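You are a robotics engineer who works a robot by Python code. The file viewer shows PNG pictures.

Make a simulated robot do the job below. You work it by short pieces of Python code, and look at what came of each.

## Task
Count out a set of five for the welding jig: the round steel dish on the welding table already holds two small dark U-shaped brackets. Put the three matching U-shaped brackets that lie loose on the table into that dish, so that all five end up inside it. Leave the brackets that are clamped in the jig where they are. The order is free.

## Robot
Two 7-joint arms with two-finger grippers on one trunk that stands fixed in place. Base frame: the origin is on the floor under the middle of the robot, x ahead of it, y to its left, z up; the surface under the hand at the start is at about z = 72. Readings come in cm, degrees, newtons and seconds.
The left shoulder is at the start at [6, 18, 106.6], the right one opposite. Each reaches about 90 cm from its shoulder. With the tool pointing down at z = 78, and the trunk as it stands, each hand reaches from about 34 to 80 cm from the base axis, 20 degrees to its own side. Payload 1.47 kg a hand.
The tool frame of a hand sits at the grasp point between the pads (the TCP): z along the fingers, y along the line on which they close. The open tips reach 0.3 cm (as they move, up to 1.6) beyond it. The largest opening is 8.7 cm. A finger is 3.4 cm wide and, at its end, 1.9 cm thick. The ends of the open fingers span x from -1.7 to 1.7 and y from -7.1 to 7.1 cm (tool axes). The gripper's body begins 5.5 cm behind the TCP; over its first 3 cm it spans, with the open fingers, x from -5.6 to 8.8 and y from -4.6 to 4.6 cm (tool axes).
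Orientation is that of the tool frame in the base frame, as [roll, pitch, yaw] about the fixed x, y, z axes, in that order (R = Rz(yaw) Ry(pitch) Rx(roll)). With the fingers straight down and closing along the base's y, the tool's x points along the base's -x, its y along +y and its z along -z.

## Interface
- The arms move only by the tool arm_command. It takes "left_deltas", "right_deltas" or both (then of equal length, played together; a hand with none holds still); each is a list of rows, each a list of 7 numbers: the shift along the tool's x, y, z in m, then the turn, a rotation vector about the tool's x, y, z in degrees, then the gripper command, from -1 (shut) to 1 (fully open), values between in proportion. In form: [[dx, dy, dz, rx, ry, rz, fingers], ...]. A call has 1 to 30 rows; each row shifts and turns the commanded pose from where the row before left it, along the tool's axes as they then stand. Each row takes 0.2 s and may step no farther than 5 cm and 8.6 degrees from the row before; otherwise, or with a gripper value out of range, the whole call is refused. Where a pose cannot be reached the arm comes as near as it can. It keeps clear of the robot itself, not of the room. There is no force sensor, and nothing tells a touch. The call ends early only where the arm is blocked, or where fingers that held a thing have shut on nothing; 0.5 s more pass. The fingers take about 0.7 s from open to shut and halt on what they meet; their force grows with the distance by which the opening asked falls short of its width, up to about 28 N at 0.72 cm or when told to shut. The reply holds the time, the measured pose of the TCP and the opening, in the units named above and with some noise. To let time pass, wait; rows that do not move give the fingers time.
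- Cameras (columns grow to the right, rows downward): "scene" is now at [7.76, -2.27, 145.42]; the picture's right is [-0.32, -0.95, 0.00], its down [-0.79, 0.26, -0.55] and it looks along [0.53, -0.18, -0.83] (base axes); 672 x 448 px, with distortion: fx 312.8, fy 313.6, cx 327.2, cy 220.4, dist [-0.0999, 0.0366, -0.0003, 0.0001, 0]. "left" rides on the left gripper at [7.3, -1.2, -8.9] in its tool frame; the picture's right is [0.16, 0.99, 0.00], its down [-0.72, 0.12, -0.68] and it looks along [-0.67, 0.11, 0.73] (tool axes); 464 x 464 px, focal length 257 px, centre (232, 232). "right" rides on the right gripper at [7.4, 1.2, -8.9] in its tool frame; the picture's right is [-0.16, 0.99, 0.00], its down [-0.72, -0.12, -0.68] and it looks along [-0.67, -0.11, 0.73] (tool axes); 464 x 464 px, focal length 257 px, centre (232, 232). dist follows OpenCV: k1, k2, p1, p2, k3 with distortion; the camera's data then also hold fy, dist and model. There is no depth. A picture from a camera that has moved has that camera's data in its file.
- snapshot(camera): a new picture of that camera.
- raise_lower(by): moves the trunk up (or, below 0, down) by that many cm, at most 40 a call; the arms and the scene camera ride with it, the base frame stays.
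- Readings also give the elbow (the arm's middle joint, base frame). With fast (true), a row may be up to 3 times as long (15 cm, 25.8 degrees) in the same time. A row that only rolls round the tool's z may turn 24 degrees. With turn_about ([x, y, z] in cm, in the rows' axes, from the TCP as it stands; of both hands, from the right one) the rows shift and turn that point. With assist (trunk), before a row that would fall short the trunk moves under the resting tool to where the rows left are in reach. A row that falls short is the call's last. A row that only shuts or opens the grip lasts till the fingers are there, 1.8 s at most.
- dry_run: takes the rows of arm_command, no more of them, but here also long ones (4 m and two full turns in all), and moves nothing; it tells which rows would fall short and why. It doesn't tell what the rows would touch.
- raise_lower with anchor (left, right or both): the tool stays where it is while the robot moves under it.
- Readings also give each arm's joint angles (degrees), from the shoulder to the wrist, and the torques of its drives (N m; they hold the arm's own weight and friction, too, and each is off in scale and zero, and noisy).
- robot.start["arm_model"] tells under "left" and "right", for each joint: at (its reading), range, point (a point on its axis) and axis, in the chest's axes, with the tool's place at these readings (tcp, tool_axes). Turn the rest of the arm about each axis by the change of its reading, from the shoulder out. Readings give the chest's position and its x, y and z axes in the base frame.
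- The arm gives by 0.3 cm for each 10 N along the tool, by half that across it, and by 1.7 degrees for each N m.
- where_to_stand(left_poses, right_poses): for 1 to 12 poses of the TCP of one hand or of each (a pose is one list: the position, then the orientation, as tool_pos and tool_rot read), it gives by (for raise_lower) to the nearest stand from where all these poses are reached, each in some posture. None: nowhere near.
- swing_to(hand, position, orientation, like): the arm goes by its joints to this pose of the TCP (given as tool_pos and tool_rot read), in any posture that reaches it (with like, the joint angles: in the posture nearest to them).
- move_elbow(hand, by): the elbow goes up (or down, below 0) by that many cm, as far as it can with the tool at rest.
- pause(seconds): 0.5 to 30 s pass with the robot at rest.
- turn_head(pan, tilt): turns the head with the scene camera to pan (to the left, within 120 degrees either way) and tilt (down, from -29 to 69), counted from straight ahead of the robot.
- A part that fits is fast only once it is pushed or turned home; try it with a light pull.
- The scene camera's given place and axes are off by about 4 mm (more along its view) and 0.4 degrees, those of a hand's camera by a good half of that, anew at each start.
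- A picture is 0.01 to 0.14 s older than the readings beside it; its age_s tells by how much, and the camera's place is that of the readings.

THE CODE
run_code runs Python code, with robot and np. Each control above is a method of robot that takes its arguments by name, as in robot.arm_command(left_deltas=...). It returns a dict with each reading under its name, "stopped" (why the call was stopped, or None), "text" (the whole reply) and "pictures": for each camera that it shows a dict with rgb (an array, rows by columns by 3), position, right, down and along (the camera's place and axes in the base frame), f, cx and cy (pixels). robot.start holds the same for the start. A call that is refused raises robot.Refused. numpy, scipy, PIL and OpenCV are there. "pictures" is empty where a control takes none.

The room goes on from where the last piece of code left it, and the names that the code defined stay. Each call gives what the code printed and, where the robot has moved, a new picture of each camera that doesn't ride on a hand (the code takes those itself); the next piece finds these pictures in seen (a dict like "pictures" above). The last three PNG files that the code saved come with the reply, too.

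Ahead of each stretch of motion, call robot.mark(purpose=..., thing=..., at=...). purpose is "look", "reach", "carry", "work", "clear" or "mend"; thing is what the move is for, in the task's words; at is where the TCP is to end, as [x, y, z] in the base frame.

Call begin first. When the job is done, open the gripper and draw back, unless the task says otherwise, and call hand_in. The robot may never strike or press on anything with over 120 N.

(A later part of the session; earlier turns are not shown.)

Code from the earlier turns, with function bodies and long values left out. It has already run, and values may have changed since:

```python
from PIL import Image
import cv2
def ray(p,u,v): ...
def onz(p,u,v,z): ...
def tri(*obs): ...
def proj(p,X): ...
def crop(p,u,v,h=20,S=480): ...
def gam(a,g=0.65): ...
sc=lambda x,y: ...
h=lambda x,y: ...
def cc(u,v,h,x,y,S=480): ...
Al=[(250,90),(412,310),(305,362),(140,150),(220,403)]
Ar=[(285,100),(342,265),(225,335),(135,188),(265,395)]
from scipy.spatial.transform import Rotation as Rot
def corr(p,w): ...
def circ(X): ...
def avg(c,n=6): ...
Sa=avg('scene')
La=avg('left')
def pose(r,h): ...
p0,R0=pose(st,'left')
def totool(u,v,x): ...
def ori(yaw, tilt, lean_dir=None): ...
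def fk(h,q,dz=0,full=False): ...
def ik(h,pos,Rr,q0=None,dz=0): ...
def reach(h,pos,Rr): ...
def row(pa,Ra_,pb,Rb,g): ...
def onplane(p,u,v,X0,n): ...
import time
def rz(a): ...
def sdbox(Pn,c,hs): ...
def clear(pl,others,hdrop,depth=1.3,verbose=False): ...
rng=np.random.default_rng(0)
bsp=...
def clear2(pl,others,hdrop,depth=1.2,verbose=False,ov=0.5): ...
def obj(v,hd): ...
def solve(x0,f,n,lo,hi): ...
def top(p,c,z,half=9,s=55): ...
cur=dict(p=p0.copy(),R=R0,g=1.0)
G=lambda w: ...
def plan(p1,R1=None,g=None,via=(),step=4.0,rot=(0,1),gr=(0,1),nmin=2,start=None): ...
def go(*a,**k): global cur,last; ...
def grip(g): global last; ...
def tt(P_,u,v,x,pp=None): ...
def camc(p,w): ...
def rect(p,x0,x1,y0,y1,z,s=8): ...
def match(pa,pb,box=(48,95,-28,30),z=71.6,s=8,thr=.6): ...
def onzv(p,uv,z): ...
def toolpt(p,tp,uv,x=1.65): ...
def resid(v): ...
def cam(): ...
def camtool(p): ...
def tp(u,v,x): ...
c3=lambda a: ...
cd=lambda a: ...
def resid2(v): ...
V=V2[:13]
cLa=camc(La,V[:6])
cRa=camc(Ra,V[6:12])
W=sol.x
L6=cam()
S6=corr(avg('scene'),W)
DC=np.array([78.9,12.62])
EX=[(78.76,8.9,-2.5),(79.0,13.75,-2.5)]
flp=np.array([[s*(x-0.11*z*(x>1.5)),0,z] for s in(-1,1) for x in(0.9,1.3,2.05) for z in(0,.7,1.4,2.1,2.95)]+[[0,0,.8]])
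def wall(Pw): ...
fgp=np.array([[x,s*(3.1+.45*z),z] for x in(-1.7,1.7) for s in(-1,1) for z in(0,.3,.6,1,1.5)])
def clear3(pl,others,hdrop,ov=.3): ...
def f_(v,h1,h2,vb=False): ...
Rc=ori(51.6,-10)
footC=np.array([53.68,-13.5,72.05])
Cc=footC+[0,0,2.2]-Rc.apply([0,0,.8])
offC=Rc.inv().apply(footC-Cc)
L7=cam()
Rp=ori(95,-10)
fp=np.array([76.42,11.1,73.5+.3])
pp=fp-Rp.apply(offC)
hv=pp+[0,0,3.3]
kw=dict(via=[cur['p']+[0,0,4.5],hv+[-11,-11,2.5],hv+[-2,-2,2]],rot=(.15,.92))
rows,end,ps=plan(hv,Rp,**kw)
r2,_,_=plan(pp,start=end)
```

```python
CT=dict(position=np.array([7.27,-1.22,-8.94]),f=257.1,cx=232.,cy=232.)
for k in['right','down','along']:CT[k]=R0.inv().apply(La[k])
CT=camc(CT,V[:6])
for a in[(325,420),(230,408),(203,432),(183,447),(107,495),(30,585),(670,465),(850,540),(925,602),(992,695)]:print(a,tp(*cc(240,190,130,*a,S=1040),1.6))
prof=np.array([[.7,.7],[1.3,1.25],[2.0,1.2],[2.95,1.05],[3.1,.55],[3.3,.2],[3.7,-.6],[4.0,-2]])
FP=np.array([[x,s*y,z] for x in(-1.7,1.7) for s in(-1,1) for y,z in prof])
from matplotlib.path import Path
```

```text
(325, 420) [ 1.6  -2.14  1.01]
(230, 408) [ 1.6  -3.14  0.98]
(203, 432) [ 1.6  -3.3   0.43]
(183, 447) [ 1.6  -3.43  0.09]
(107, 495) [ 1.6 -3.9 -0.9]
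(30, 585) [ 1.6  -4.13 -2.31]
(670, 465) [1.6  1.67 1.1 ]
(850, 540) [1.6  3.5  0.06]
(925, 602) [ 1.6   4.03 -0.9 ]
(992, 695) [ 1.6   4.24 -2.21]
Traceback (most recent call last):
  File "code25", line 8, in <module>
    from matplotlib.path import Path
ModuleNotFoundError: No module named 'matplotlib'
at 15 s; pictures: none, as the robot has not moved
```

```python
poly=np.vstack([prof,(prof*[-1,1])[::-1]]).astype(np.float32)
def place(x,y,th,lean,h,tilt,off):
    a=np.radians(th);Ln=Rot.from_rotvec(-np.radians(lean)*np.array([np.cos(a),np.sin(a),0]))
    Rr=Ln*ori(th,tilt);f=np.array([x,y,73.5+h]);return f-Rr.apply(off),Rr,Ln
def clear4(x,y,th,lean,h,tilt,off,others):
    p,Rr,Ln=place(x,y,th,lean,h,tilt,off);p=p-[0,0,73.5];M=rz(th);c=np.array([x,y,0])
    B=Ln.apply(bsp@M.T)+c+[0,0,h]
    out={'low':B[:,2].min(),'bw':wall(B),'fw':wall(Rr.apply(FP)+p)}
    for i,(ox,oy,ot) in enumerate(others):
        Mo=rz(ot);co=np.array([ox,oy,0]);Fo=flp@Mo.T+co;Bo=bsp@Mo.T+co;Q=Rr.inv().apply(Fo-p)
        out['ff%d'%i]=min(max(abs(q[0])-1.7,-cv2.pointPolygonTest(poly,(float(q[1]),float(q[2])),True)) for q in Q)-.1
        Bl=((B-co)@Mo)[:,:2]
        out['bb%d'%i]=min(sdbox(Bl,[0,1.225],[2.05,1.375]).min(),sdbox(((Bo-c)@M)[:,:2],[0,1.225],[2.05,1.375]).min())
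        out['bf%d'%i]=min(sdbox(Bl,[0,0],[2.05,.12]).min(),sdbox(((Fo-c)@M)[:,:2],[0,1.225],[2.05,1.375]).min())
    return {k:round(float(v),2) for k,v in out.items()}
for pl in[(76.42,11.2,95,9,.55),(76.5,11.25,95,9,.55),(76.4,11.25,100,9,.6),(76.55,11.2,90,9,.55),(76.5,11.25,95,8,.55)]:
    p,Rr,_=place(*pl,-10,offC)
    print(pl,clear4(*pl,-10,offC,EX),p,ik('left',p,Rr,last['left_joint angles'])[0],robot.dry_run(left_deltas=[row(cur['p'],cur['R'],p,Rr,-1)])['text'])
```

```text
(76.42, 11.2, 95, 9, 0.55) {'low': 0.14, 'bw': 0.24, 'fw': 0.28, 'ff0': 0.45, 'bb0': -0.03, 'bf0': 0.06, 'ff1': 0.62, 'bb1': 0.7, 'bf1': 0.73} [75.94 11.3  77.  ] [ -6.27  79.89 -18.46  43.57   9.22  48.22  91.27] every row is in reach
(76.5, 11.25, 95, 9, 0.55) {'low': 0.14, 'bw': 0.33, 'fw': 0.28, 'ff0': 0.5, 'bb0': -0.1, 'bf0': 0.12, 'ff1': 0.57, 'bb1': 0.61, 'bf1': 0.63} [76.02 11.35 77.  ] [ -6.15  80.07 -18.42  43.1    9.15  48.47  91.29] every row is in reach
(76.4, 11.25, 100, 9, 0.6) {'low': 0.19, 'bw': 0.31, 'fw': 0.31, 'ff0': 0.53, 'bb0': -0.18, 'bf0': 0.16, 'ff1': 0.41, 'bb1': 0.85, 'bf1': 0.87} [75.92 11.31 77.05] [ -7.32  79.45 -20.06  45.16  10.15  46.66  96.18] every row is in reach
(76.55, 11.2, 90, 9, 0.55) {'low': 0.14, 'bw': 0.32, 'fw': 0.28, 'ff0': 0.41, 'bb0': 0.02, 'bf0': 0.04, 'ff1': 0.73, 'bb1': 0.5, 'bf1': 0.53} [76.08 11.34 77.  ] [ -5.15  80.73 -16.91  41.06   8.23  50.4   86.44] every row is in reach
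(76.5, 11.25, 95, 8, 0.55) {'low': 0.19, 'bw': 0.34, 'fw': 0.35, 'ff0': 0.5, 'bb0': -0.1, 'bf0': 0.12, 'ff1': 0.57, 'bb1': 0.61, 'bf1': 0.63} [76.07 11.35 77.01] [ -5.74  80.99 -18.2   40.81   8.82  50.73  91.74] every row is in reach
at 15 s; pictures: scene
```

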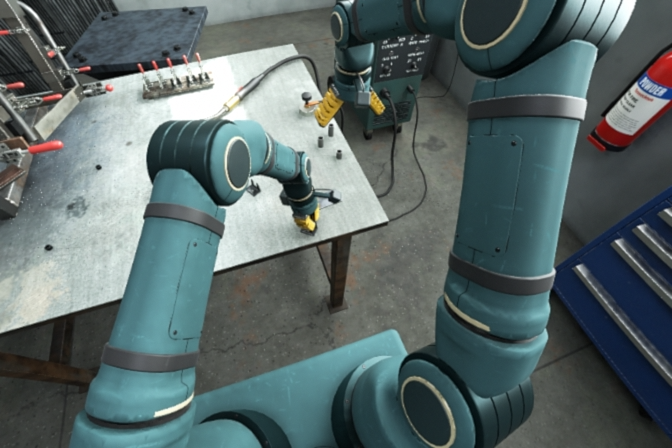

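```python
pp,Rp,_=place(76.4,11.2,95,8,.55,-10,offC);hv=pp+[0,0,3.2]
robot.mark(purpose='carry',thing='loose U-shaped bracket into the steel dish',at=pp.round(1).tolist())
go(hv,Rp,via=[cur['p']+[0,0,4.5],hv+[-11,-11,2.5],hv+[-2,-2,2]],rot=(.15,.92))
L8=cam();Image.fromarray(gam(L8['rgb'],.85)).resize((1392,1392),Image.BICUBIC).save('a.png')
def draw(p,lines,name,s=3):
    im=np.array(Image.fromarray(gam(p['rgb'],.85)).resize((464*s,464*s),Image.BICUBIC))
    for X,col in lines:cv2.polylines(im,[(proj(p,np.array(X))*s).round().astype(np.int32)],True,col,1,cv2.LINE_AA)
    Image.fromarray(im).save(name)
ring=lambda r,z:[[DC[0]+r*np.cos(a),DC[1]+r*np.sin(a),z] for a in np.linspace(0,6.283,90)]
def foot_(x,y,th,z=73.55):return np.array([[-2.05,-.12,0],[2.05,-.12,0],[2.05,2.6,0],[-2.05,2.6,0]])@rz(th).T+[x,y,z]
held=cur['p']+cur['R'].apply(Rc.inv().apply(foot_(53.68,-13.5,51.6,72.1)-Cc))
draw(L8,[(ring(6.3,73.55),(255,0,0)),(ring(7.42,76.2),(255,0,0))]+[(foot_(*e),(0,255,0)) for e in EX]+[(foot_(76.4,11.2,95),(0,0,255)),(held,(255,0,255))],'a.png')
```

```text
11 rows None pos [75.87 11.37 80.36] err [-0.1   0.07  0.15] [ 0.31 -0.16  0.14] open 0.01 q [-8.5, 76.9, -21.8, 45.3, 12.5, 51.1, 90.5] [2.88, -0.0, 106.65]
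at 17 s; pictures: scene, a.png
```

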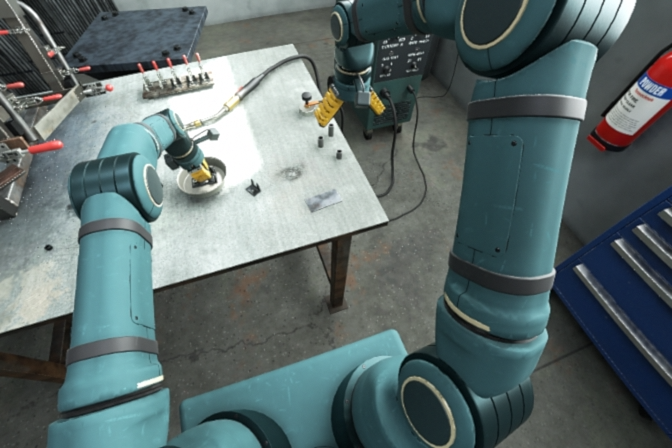

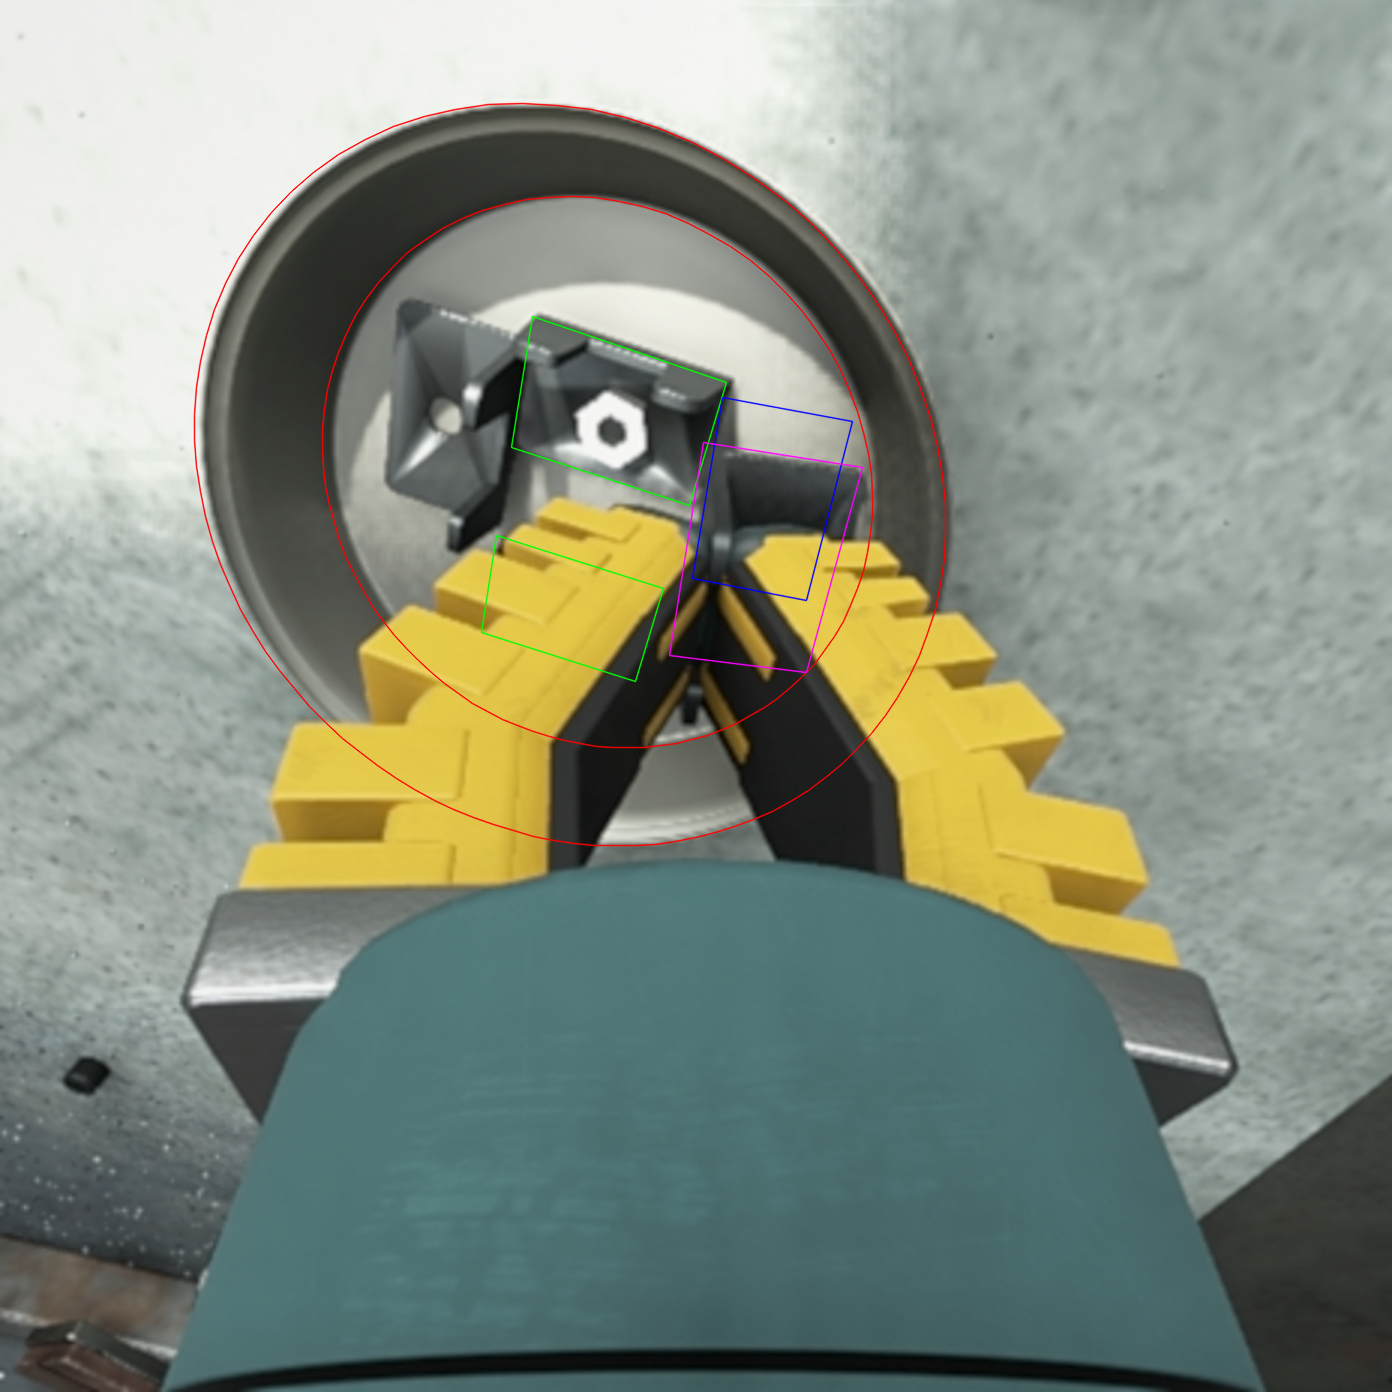

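```python
pp,Rp,_=place(76.27,11.12,95,8,.55,-10,offC)
go(pp,Rp,step=1.3)
robot.mark(purpose='clear',thing='U-shaped bracket in the steel dish',at=pp.round(1).tolist())
grip(G(1.25))
L9=cam();draw(L9,[(ring(6.3,73.55),(255,0,0)),(ring(7.42,76.2),(255,0,0))]+[(foot_(*e),(0,255,0)) for e in EX]+[(foot_(76.27,11.12,95),(0,0,255))],'a.png')
print([onz(cLa,*cc(76,113,30,*a),72.2) for a in Al[:4]],[onz(cRa,*cc(400,138,30,*a),72.2) for a in Ar[:4]])
```

```text
4 rows None pos [75.89 11.07 77.04] err [ 0.05 -0.15  0.03] [ 0.32 -0.25  0.15] open 0.01 q [-7.5, 80.2, -21.5, 43.6, 12.7, 49.2, 90.3] [2.89, -0.0, 106.66]
None 1.47 [75.66, 11.2, 76.93]
[array([68.98, -0.77, 72.2 ]), array([72.47,  1.3 , 72.2 ]), array([73.81, -0.92, 72.2 ]), array([70.32, -2.96, 72.2 ])] [array([69.02, -0.66, 72.2 ]), array([72.48,  1.35, 72.2 ]), array([73.63, -0.49, 72.2 ]), array([70.28, -2.98, 72.2 ])]
at 19 s; pictures: scene, a.png
```

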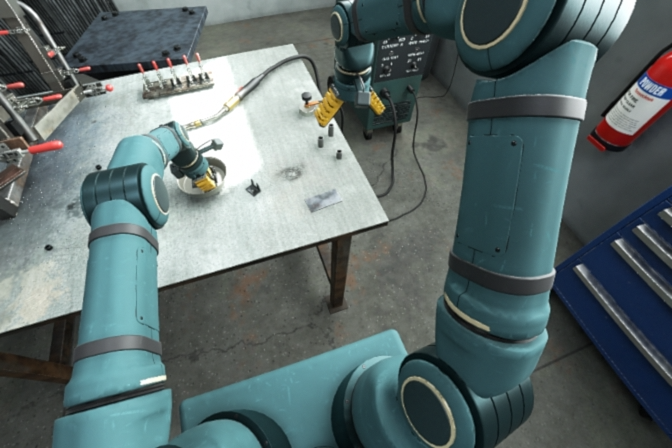

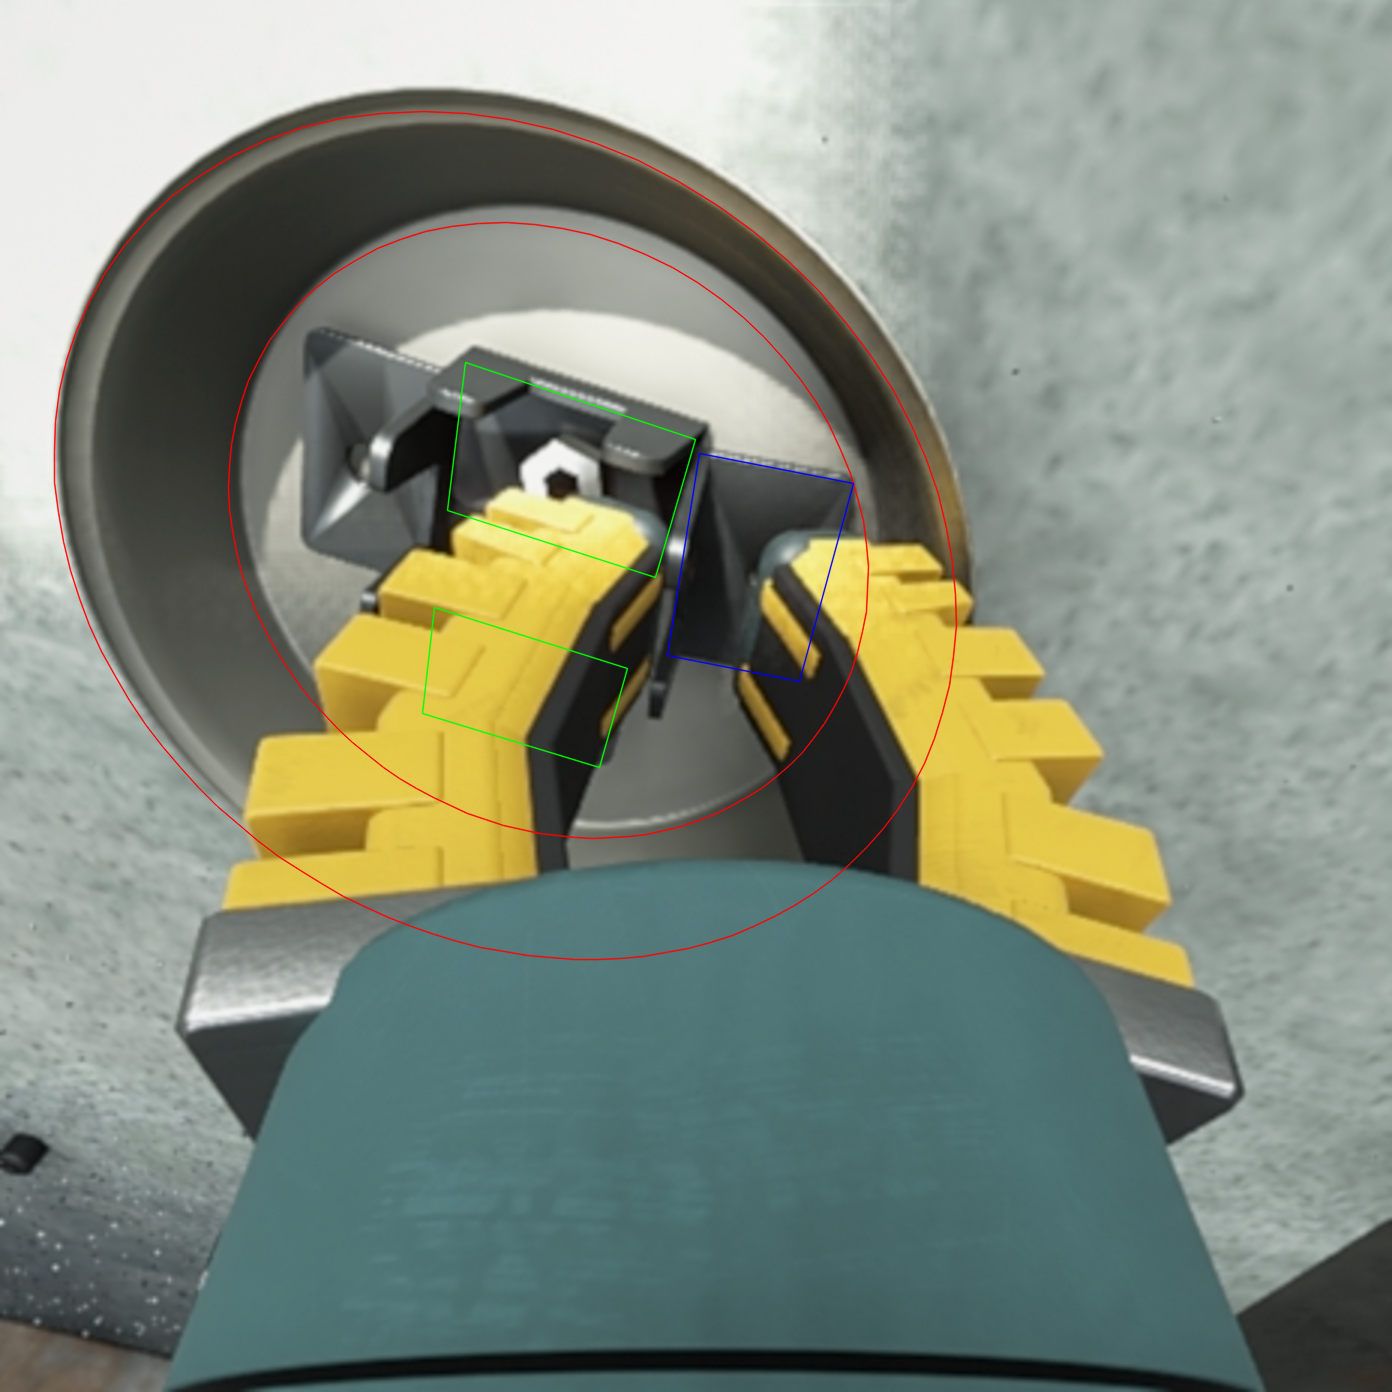

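```python
print('specks',[(onz(L8,*c3(a),72.1),onz(L9,*c3(b),72.1)) for a,b in[((991,336),(1016,371)),((831,141),(825,139))]])
Ra_=ori(30.5,0);Ac=np.array([72.03,-1.89,75.15])
kw=dict(via=[cur['p']+[.2,0,5],cur['p']+[0,-1,5.5],Ac+[0,1,7.5]],rot=(.2,.95),gr=(.3,.8))
rows,end,ps=plan(Ac+[0,0,3],Ra_,G(3),**kw);print(ps)
robot.mark(purpose='reach',thing='last loose U-shaped bracket',at=Ac.round(1).tolist())
go(Ac+[0,0,3],Ra_,G(3),**kw)
L10=cam();draw(L10,[(foot_(72.03,-1.89,30.5,72.2),(0,0,255))],'a.png')
```

```text
specks [(array([71.65,  6.83, 72.1 ]), array([71.6,  6.6, 72.1])), (array([75.95,  4.47, 72.1 ]), array([75.91,  4.23, 72.1 ]))]
[[75.87 11.21 77.66]
 [75.89 11.1  78.94]
 [75.76 10.5  80.42]
 [75.4   9.24 81.34]
 [74.94  7.74 81.73]
 [74.45  6.2  81.83]
 [73.96  4.66 81.74]
 [73.47  3.13 81.51]
 [73.    1.64 81.11]
 [72.56  0.2  80.5 ]
 [72.2  -1.07 79.58]
 [72.05 -1.73 78.64]
 [72.03 -1.89 78.15]]
13 rows None pos [72.11 -1.98 78.17] err [ 0.08 -0.09  0.02] [ 0.11  0.41 -0.  ] open 3.15 q [-17.1, 90.0, -16.5, 28.1, -2.9, 68.1, 48.0] [2.88, -0.01, 106.65]
at 22 s; pictures: scene, a.png
```

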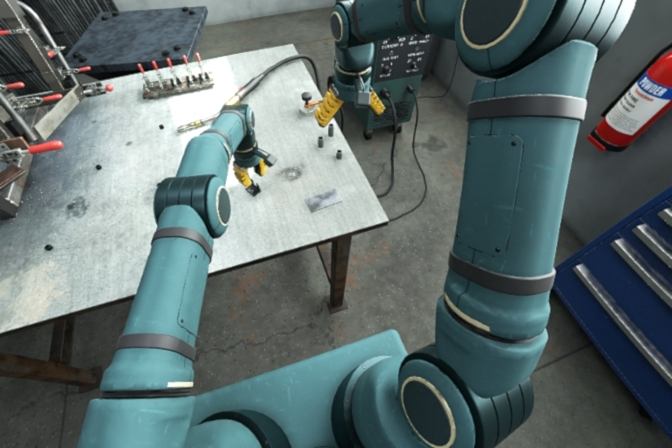

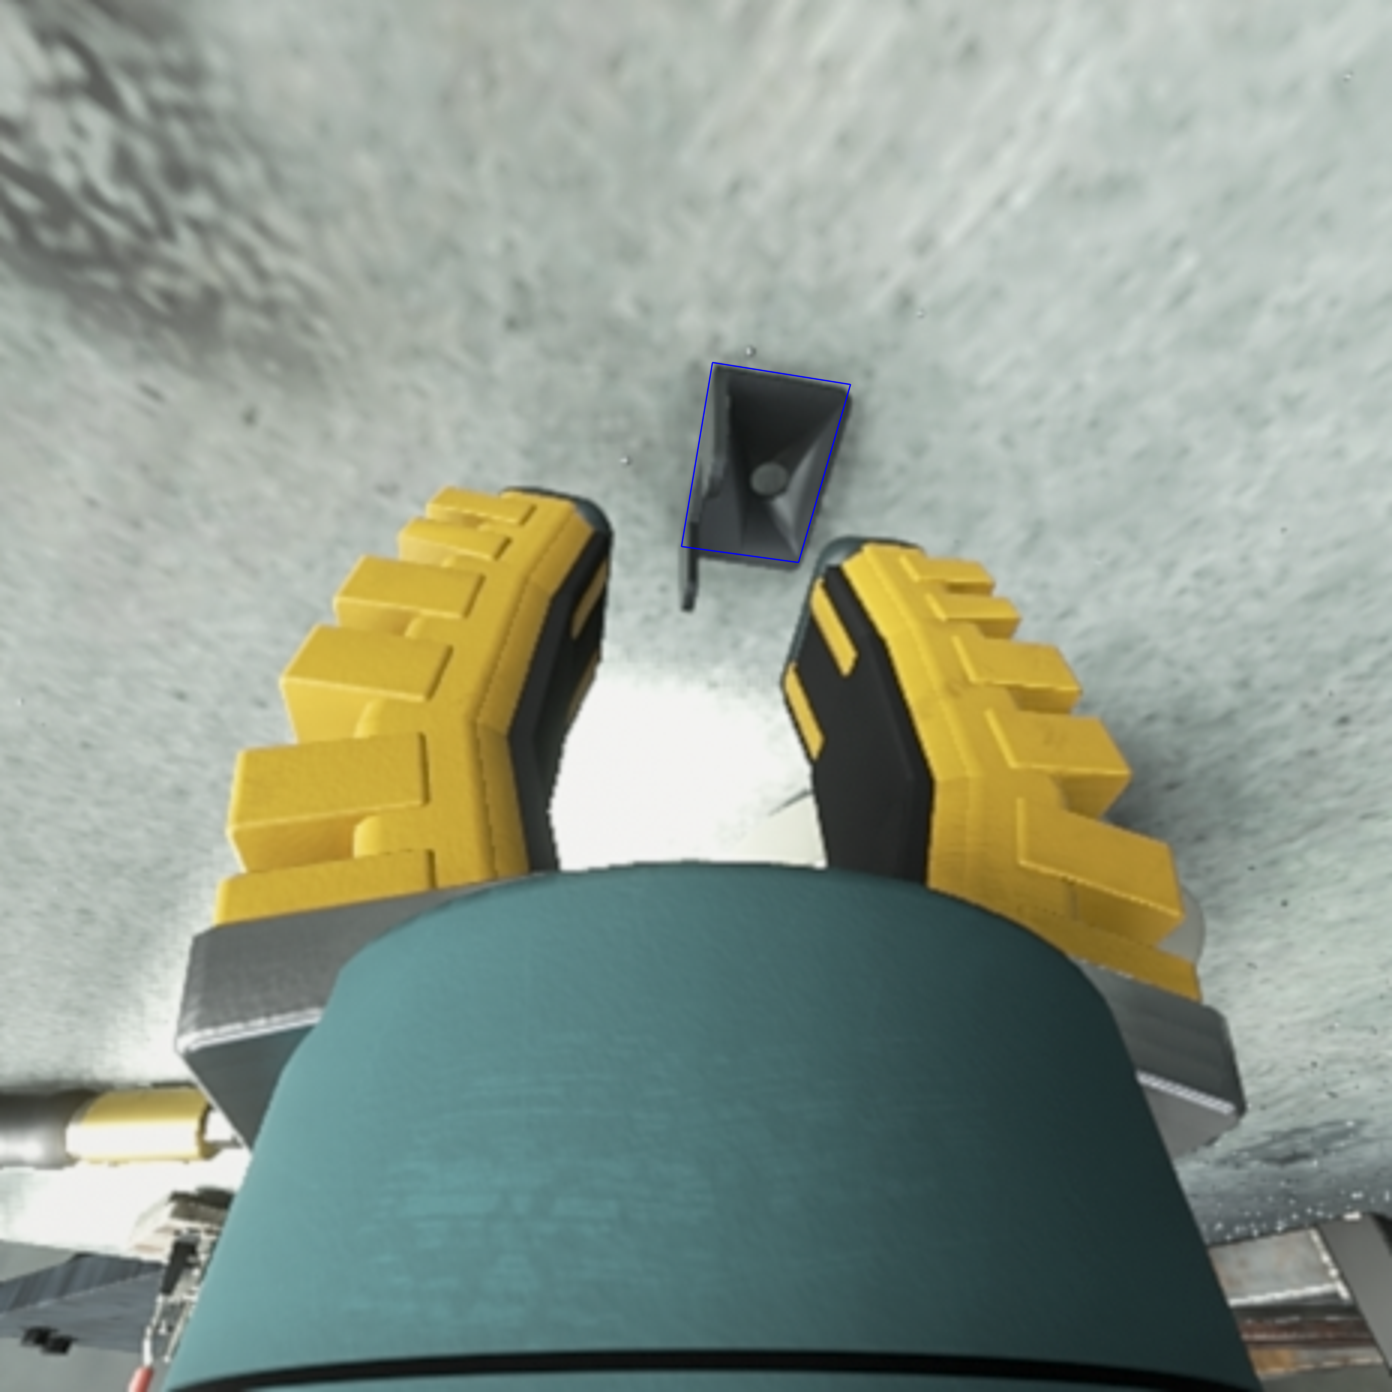

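```python
DC=np.array([78.8,12.52]);EX=[(78.66,8.8,-2.5),(78.9,13.67,-2.5),(76.27,11.2,95)]
tA=3;Ra_=ori(30.5,tA);footA=np.array([72.07,-1.8,72.05]);Ac=footA+[0,0,2.3]-Ra_.apply([0,0,.8]);offA=Ra_.inv().apply(footA-Ac)
for pl in[(76.3,14.65,52,10,1.3),(76.3,14.7,55,14,1.3),(76.35,14.75,50,14,1.3),(76.4,14.9,60,14,1.3),(76.6,15.2,75,14,1.3)]:
    p,Rr,_=place(*pl,tA,offA)
    print(pl,clear4(*pl,tA,offA,EX),p,ik('left',p,Rr,last['left_joint angles'])[0])
go(Ac,Ra_,G(2.0),step=1.5)
grip(-1)
L11=cam();Image.fromarray(gam(crop(L11,232,215,110,1100),.8)).save('a.png')
```

```text
(76.3, 14.65, 52, 10, 1.3) {'low': 0.85, 'bw': 0.28, 'fw': 0.19, 'ff0': 2.15, 'bb0': 2.14, 'bf0': 4.2, 'ff1': 0.35, 'bb1': -0.42, 'bf1': 0.81, 'ff2': 0.22, 'bb2': -0.22, 'bf2': 0.52} [75.85 14.95 77.85] [ -5.33  77.64 -18.4   45.5    2.01  48.13  52.07]
(76.3, 14.7, 55, 14, 1.3) {'low': 0.67, 'bw': 0.18, 'fw': 0.0, 'ff0': 2.25, 'bb0': 2.07, 'bf0': 4.16, 'ff1': 0.46, 'bb1': -0.36, 'bf1': 0.8, 'ff2': 0.28, 'bb2': -0.23, 'bf2': 0.45} [75.66 15.1  77.81] [ -5.31  74.74 -17.83  52.13   3.97  40.84  52.79]
(76.35, 14.75, 50, 14, 1.3) {'low': 0.67, 'bw': 0.25, 'fw': 0.05, 'ff0': 2.21, 'bb0': 2.24, 'bf0': 4.33, 'ff1': 0.47, 'bb1': -0.5, 'bf1': 0.82, 'ff2': 0.31, 'bb2': -0.07, 'bf2': 0.56} [75.75 15.2  77.81] [ -3.94  74.9  -15.81  50.89   2.97  42.1   47.59]
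(76.4, 14.9, 60, 14, 1.3) {'low': 0.67, 'bw': -0.01, 'fw': -0.14, 'ff0': 2.85, 'bb0': 1.98, 'bf0': 4.19, 'ff1': 0.44, 'bb1': -0.39, 'bf1': 0.77, 'ff2': 0.28, 'bb2': -0.14, 'bf2': 0.34} [75.73 15.24 77.81] [ -6.39  74.95 -19.85  52.47   4.99  40.23  57.82]
(76.6, 15.2, 75, 14, 1.3) {'low': 0.67, 'bw': -0.24, 'fw': -0.14, 'ff0': 3.57, 'bb0': 1.77, 'bf0': 4.19, 'ff1': 0.31, 'bb1': -0.1, 'bf1': 0.47, 'ff2': 0.56, 'bb2': -0.04, 'bf2': -0.03} [75.87 15.35 77.81] [ -9.9   76.22 -26.17  52.73   8.08  39.56  73.37]
4 rows None pos [72.07 -1.78 75.2 ] err [0.04 0.04 0.05] [0.16 0.32 0.02] open 2.16 q [-17.5, 91.3, -17.9, 30.8, -4.0, 62.2, 49.4] [2.88, 0.01, 106.66]
None 0.01 [72.18, -1.84, 75.27]
at 24 s; pictures: scene, a.png
```

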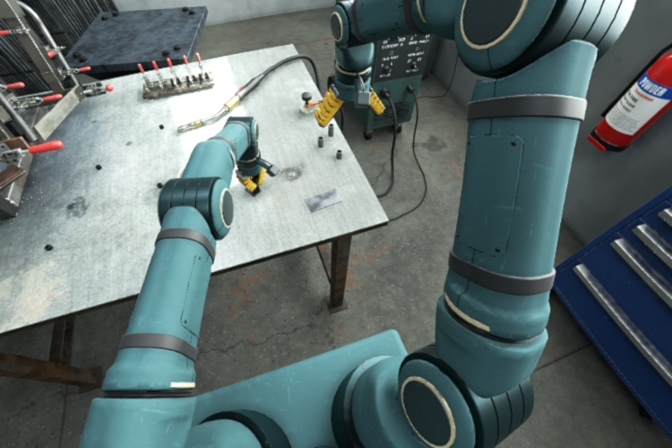

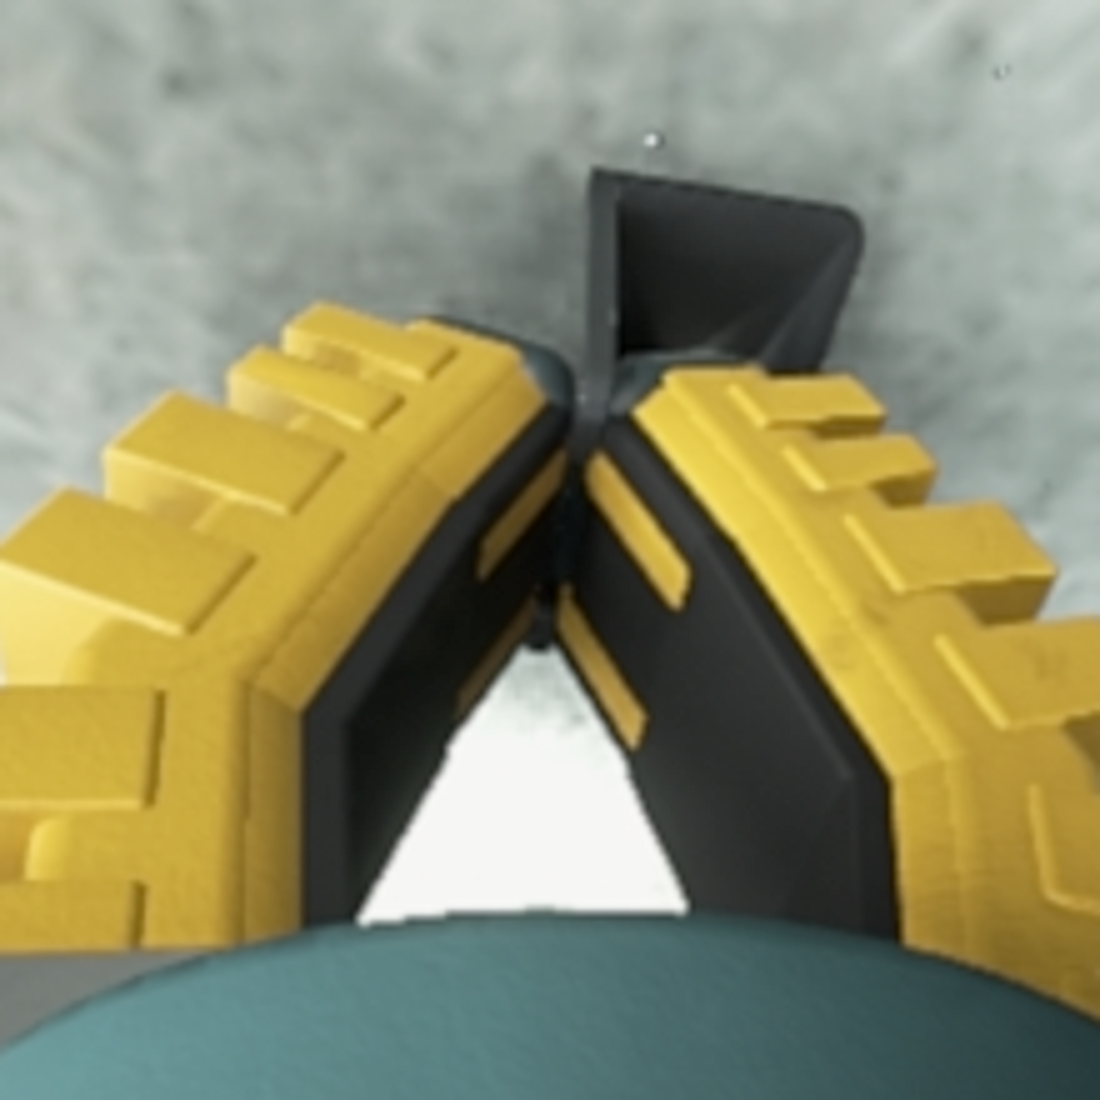

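```python
plA=(76.42,14.72,50,8,1.3);print(clear4(*plA,tA,offA,EX))
pp,Rp,_=place(*plA,tA,offA);hv=pp+[0,0,2.7]
kw=dict(via=[cur['p']+[0,0,8],hv+[-1,-3,3]],rot=(.05,.9))
print(plan(hv,Rp,**kw)[2])
robot.mark(purpose='carry',thing='last loose U-shaped bracket into the steel dish',at=pp.round(1).tolist())
go(hv,Rp,**kw)
L12=cam()
held=cur['p']+cur['R'].apply(Ra_.inv().apply(foot_(72.07,-1.8,30.5,72.1)-Ac))
draw(L12,[(ring(6.3,73.55),(255,0,0)),(ring(7.42,76.2),(255,0,0))]+[(foot_(*e),(0,255,0)) for e in EX]+[(foot_(*plA[:3]),(0,0,255)),(held,(255,0,255))],'a.png')
```

```text
{'low': 0.94, 'bw': 0.33, 'fw': 0.28, 'ff0': 2.13, 'bb0': 2.17, 'bf0': 4.28, 'ff1': 0.28, 'bb1': -0.53, 'bf1': 0.74, 'ff2': 0.2, 'bb2': -0.11, 'bf2': 0.48}
[[72.07 -1.68 76.5 ]
 [72.33 -0.5  78.91]
 [72.92  2.15 80.92]
 [73.64  5.3  81.95]
 [74.41  8.59 82.28]
 [75.21 11.88 81.97]
 [75.8  14.11 81.19]
 [76.06 14.97 80.57]]
8 rows None pos [75.93 14.94 80.64] err [-0.13 -0.03  0.07] [-0.19  0.04 -0.02] open 0.01 q [-6.2, 76.0, -18.4, 44.2, 0.7, 53.0, 51.2] [2.9, 0.01, 106.65]
at 26 s; pictures: scene, a.png
```

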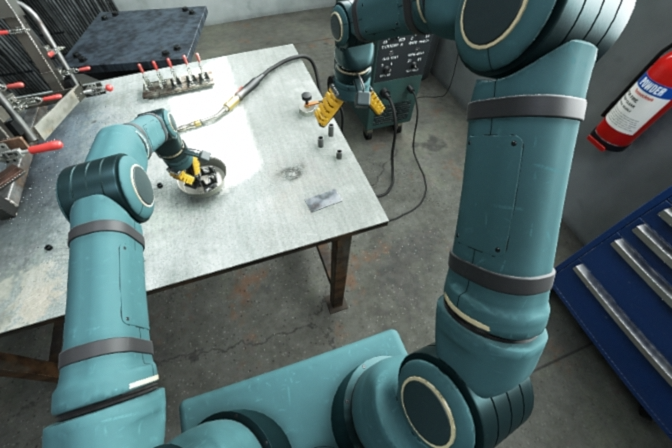

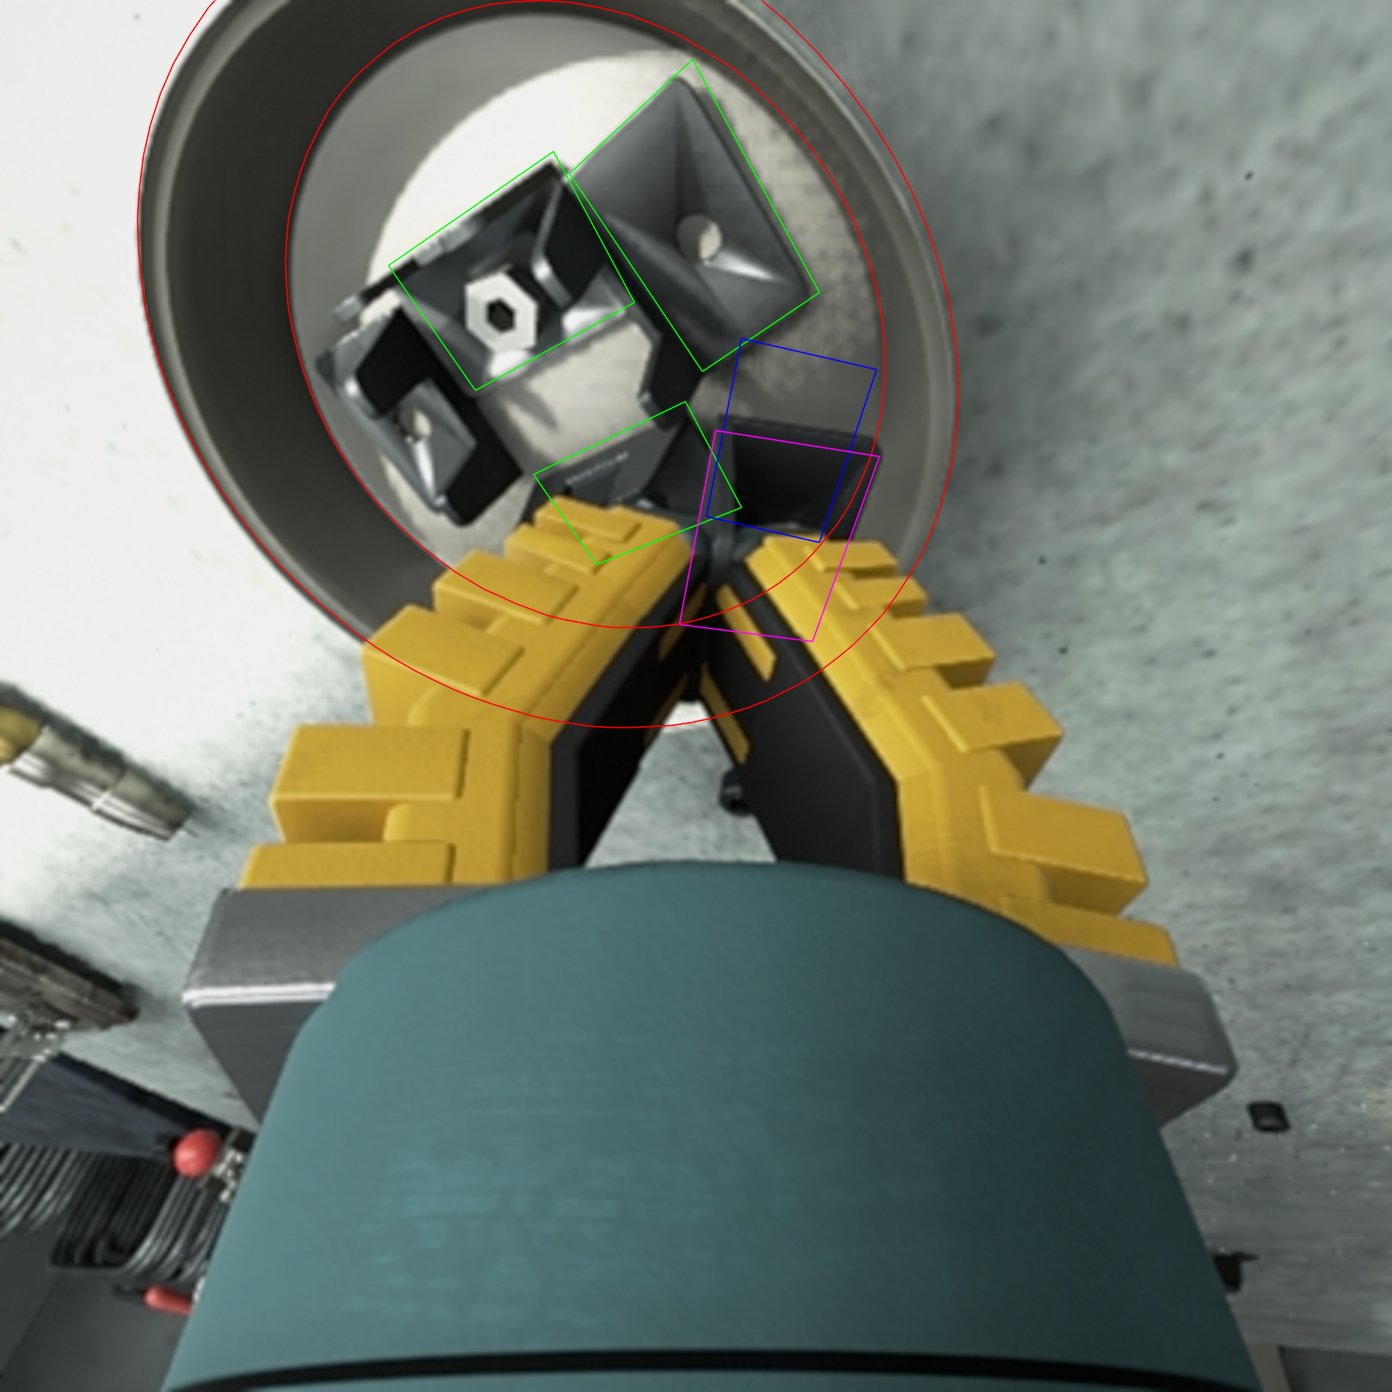

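```python
plA=(76.55,14.93,50,8,1.25);pp,Rp,_=place(*plA,tA,offA)
go(pp,Rp,step=1.2)
robot.mark(purpose='clear',thing='U-shaped brackets in the steel dish',at=[63,26,94])
grip(G(1.25))
L13=cam();draw(L13,[],'a.png')
```

```text
4 rows None pos [76.2  15.25 77.93] err [0.01 0.07 0.11] [-0.11 -0.02 -0.02] open 0.01 q [-4.8, 79.3, -18.2, 41.5, 0.8, 52.1, 50.8] [2.88, -0.0, 106.66]
None 1.48 [76.2, 15.22, 77.89]
at 28 s; pictures: scene, a.png
```

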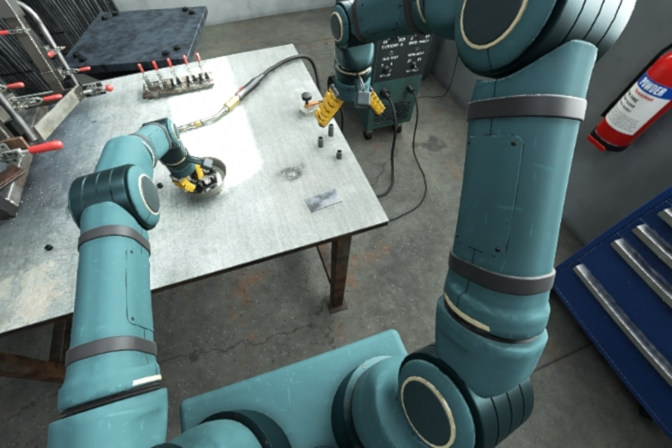

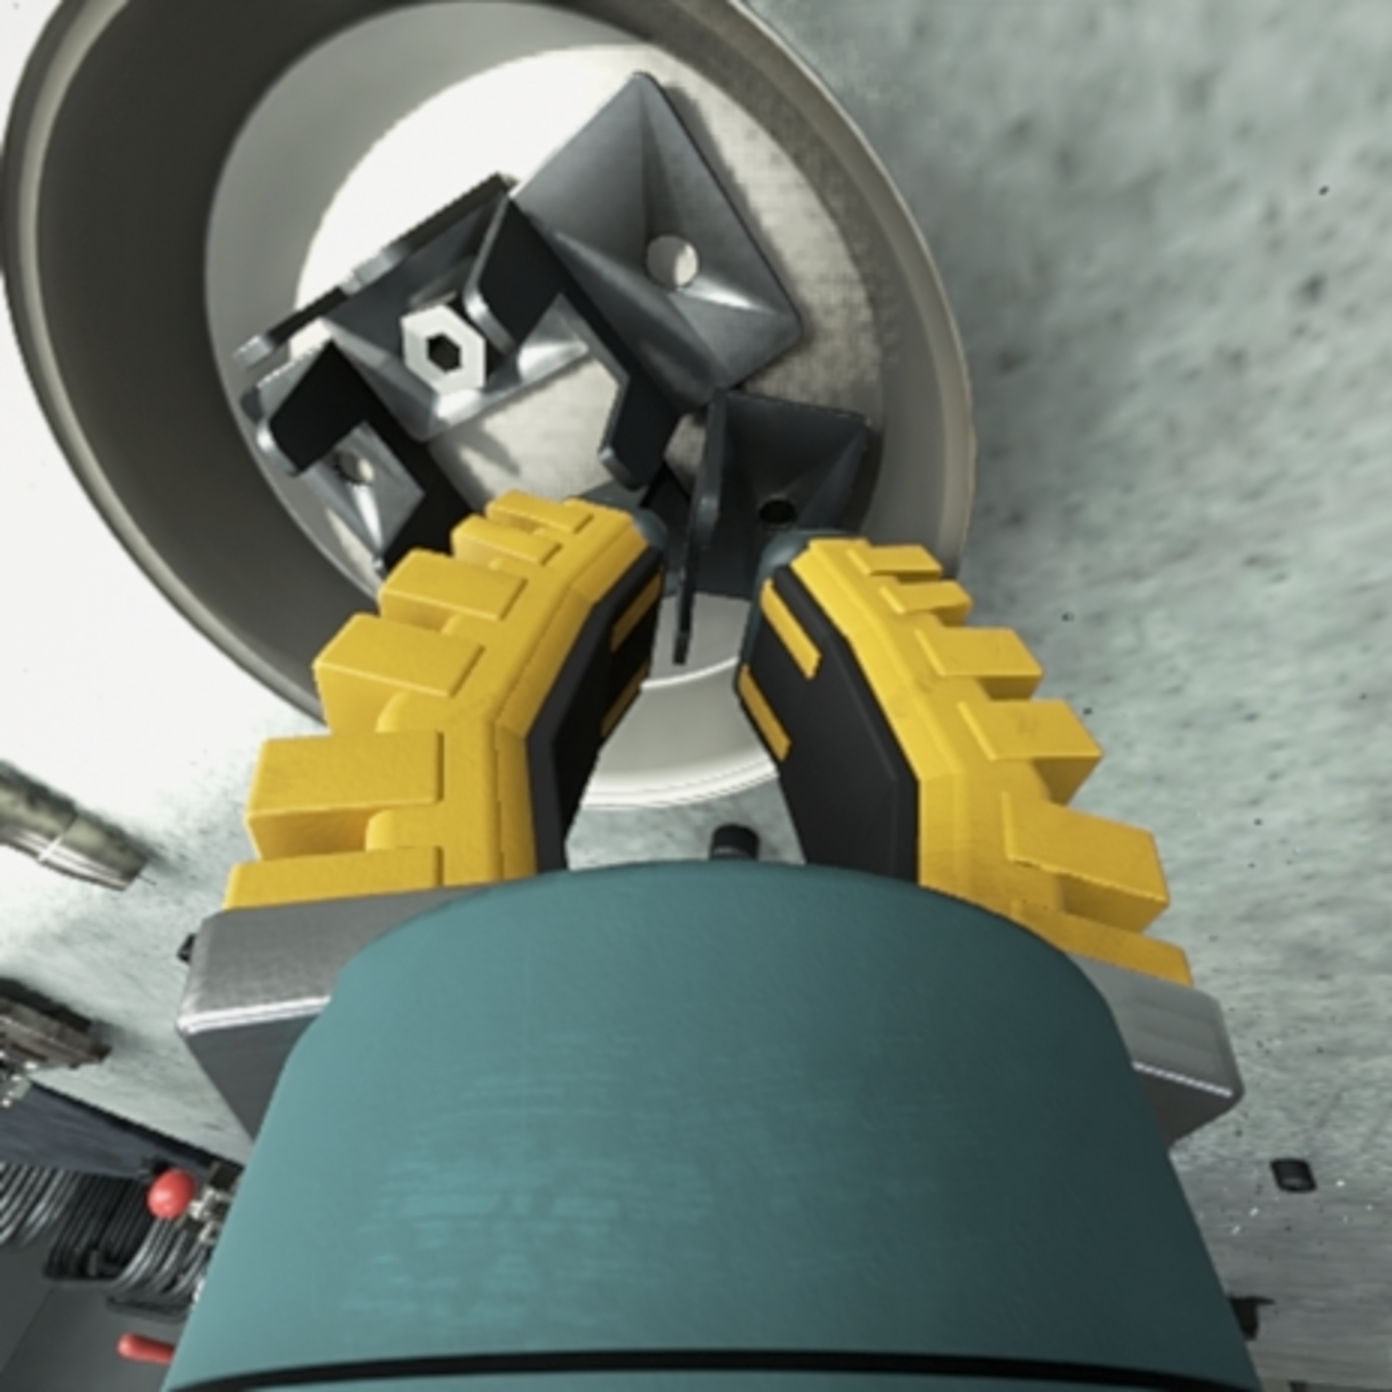

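```python
endp=np.array([67,19,95.])
robot.mark(purpose='clear',thing='U-shaped brackets in the steel dish',at=endp.tolist())
go(endp,ori(10,0),1.0,via=[cur['p']+[0,0,9]],rot=(.2,1),gr=(.2,.9))
L14=cam();S14=avg('scene')
Image.fromarray(gam(L14['rgb'],.9)).resize((1160,1160),Image.BICUBIC).save('a.png')
Image.fromarray(np.vstack([np.array(Image.fromarray(p['rgb']).crop((0,40,420,270)).resize((1260,690),Image.BICUBIC)) for p in(Sa,S14)])).save('b.png')
Image.fromarray(crop(S14,202,178,35,700)).save('c.png')
```

```text
8 rows None pos [67.13 18.88 95.  ] err [ 0.13 -0.12  0.  ] [ 0.21 -0.06 -0.2 ] open 8.69 q [-9.5, 49.9, -14.0, 70.8, -11.0, 60.6, 15.7] [2.89, -0.0, 106.65]
at 30 s; pictures: scene, a.png, b.png, c.png
```

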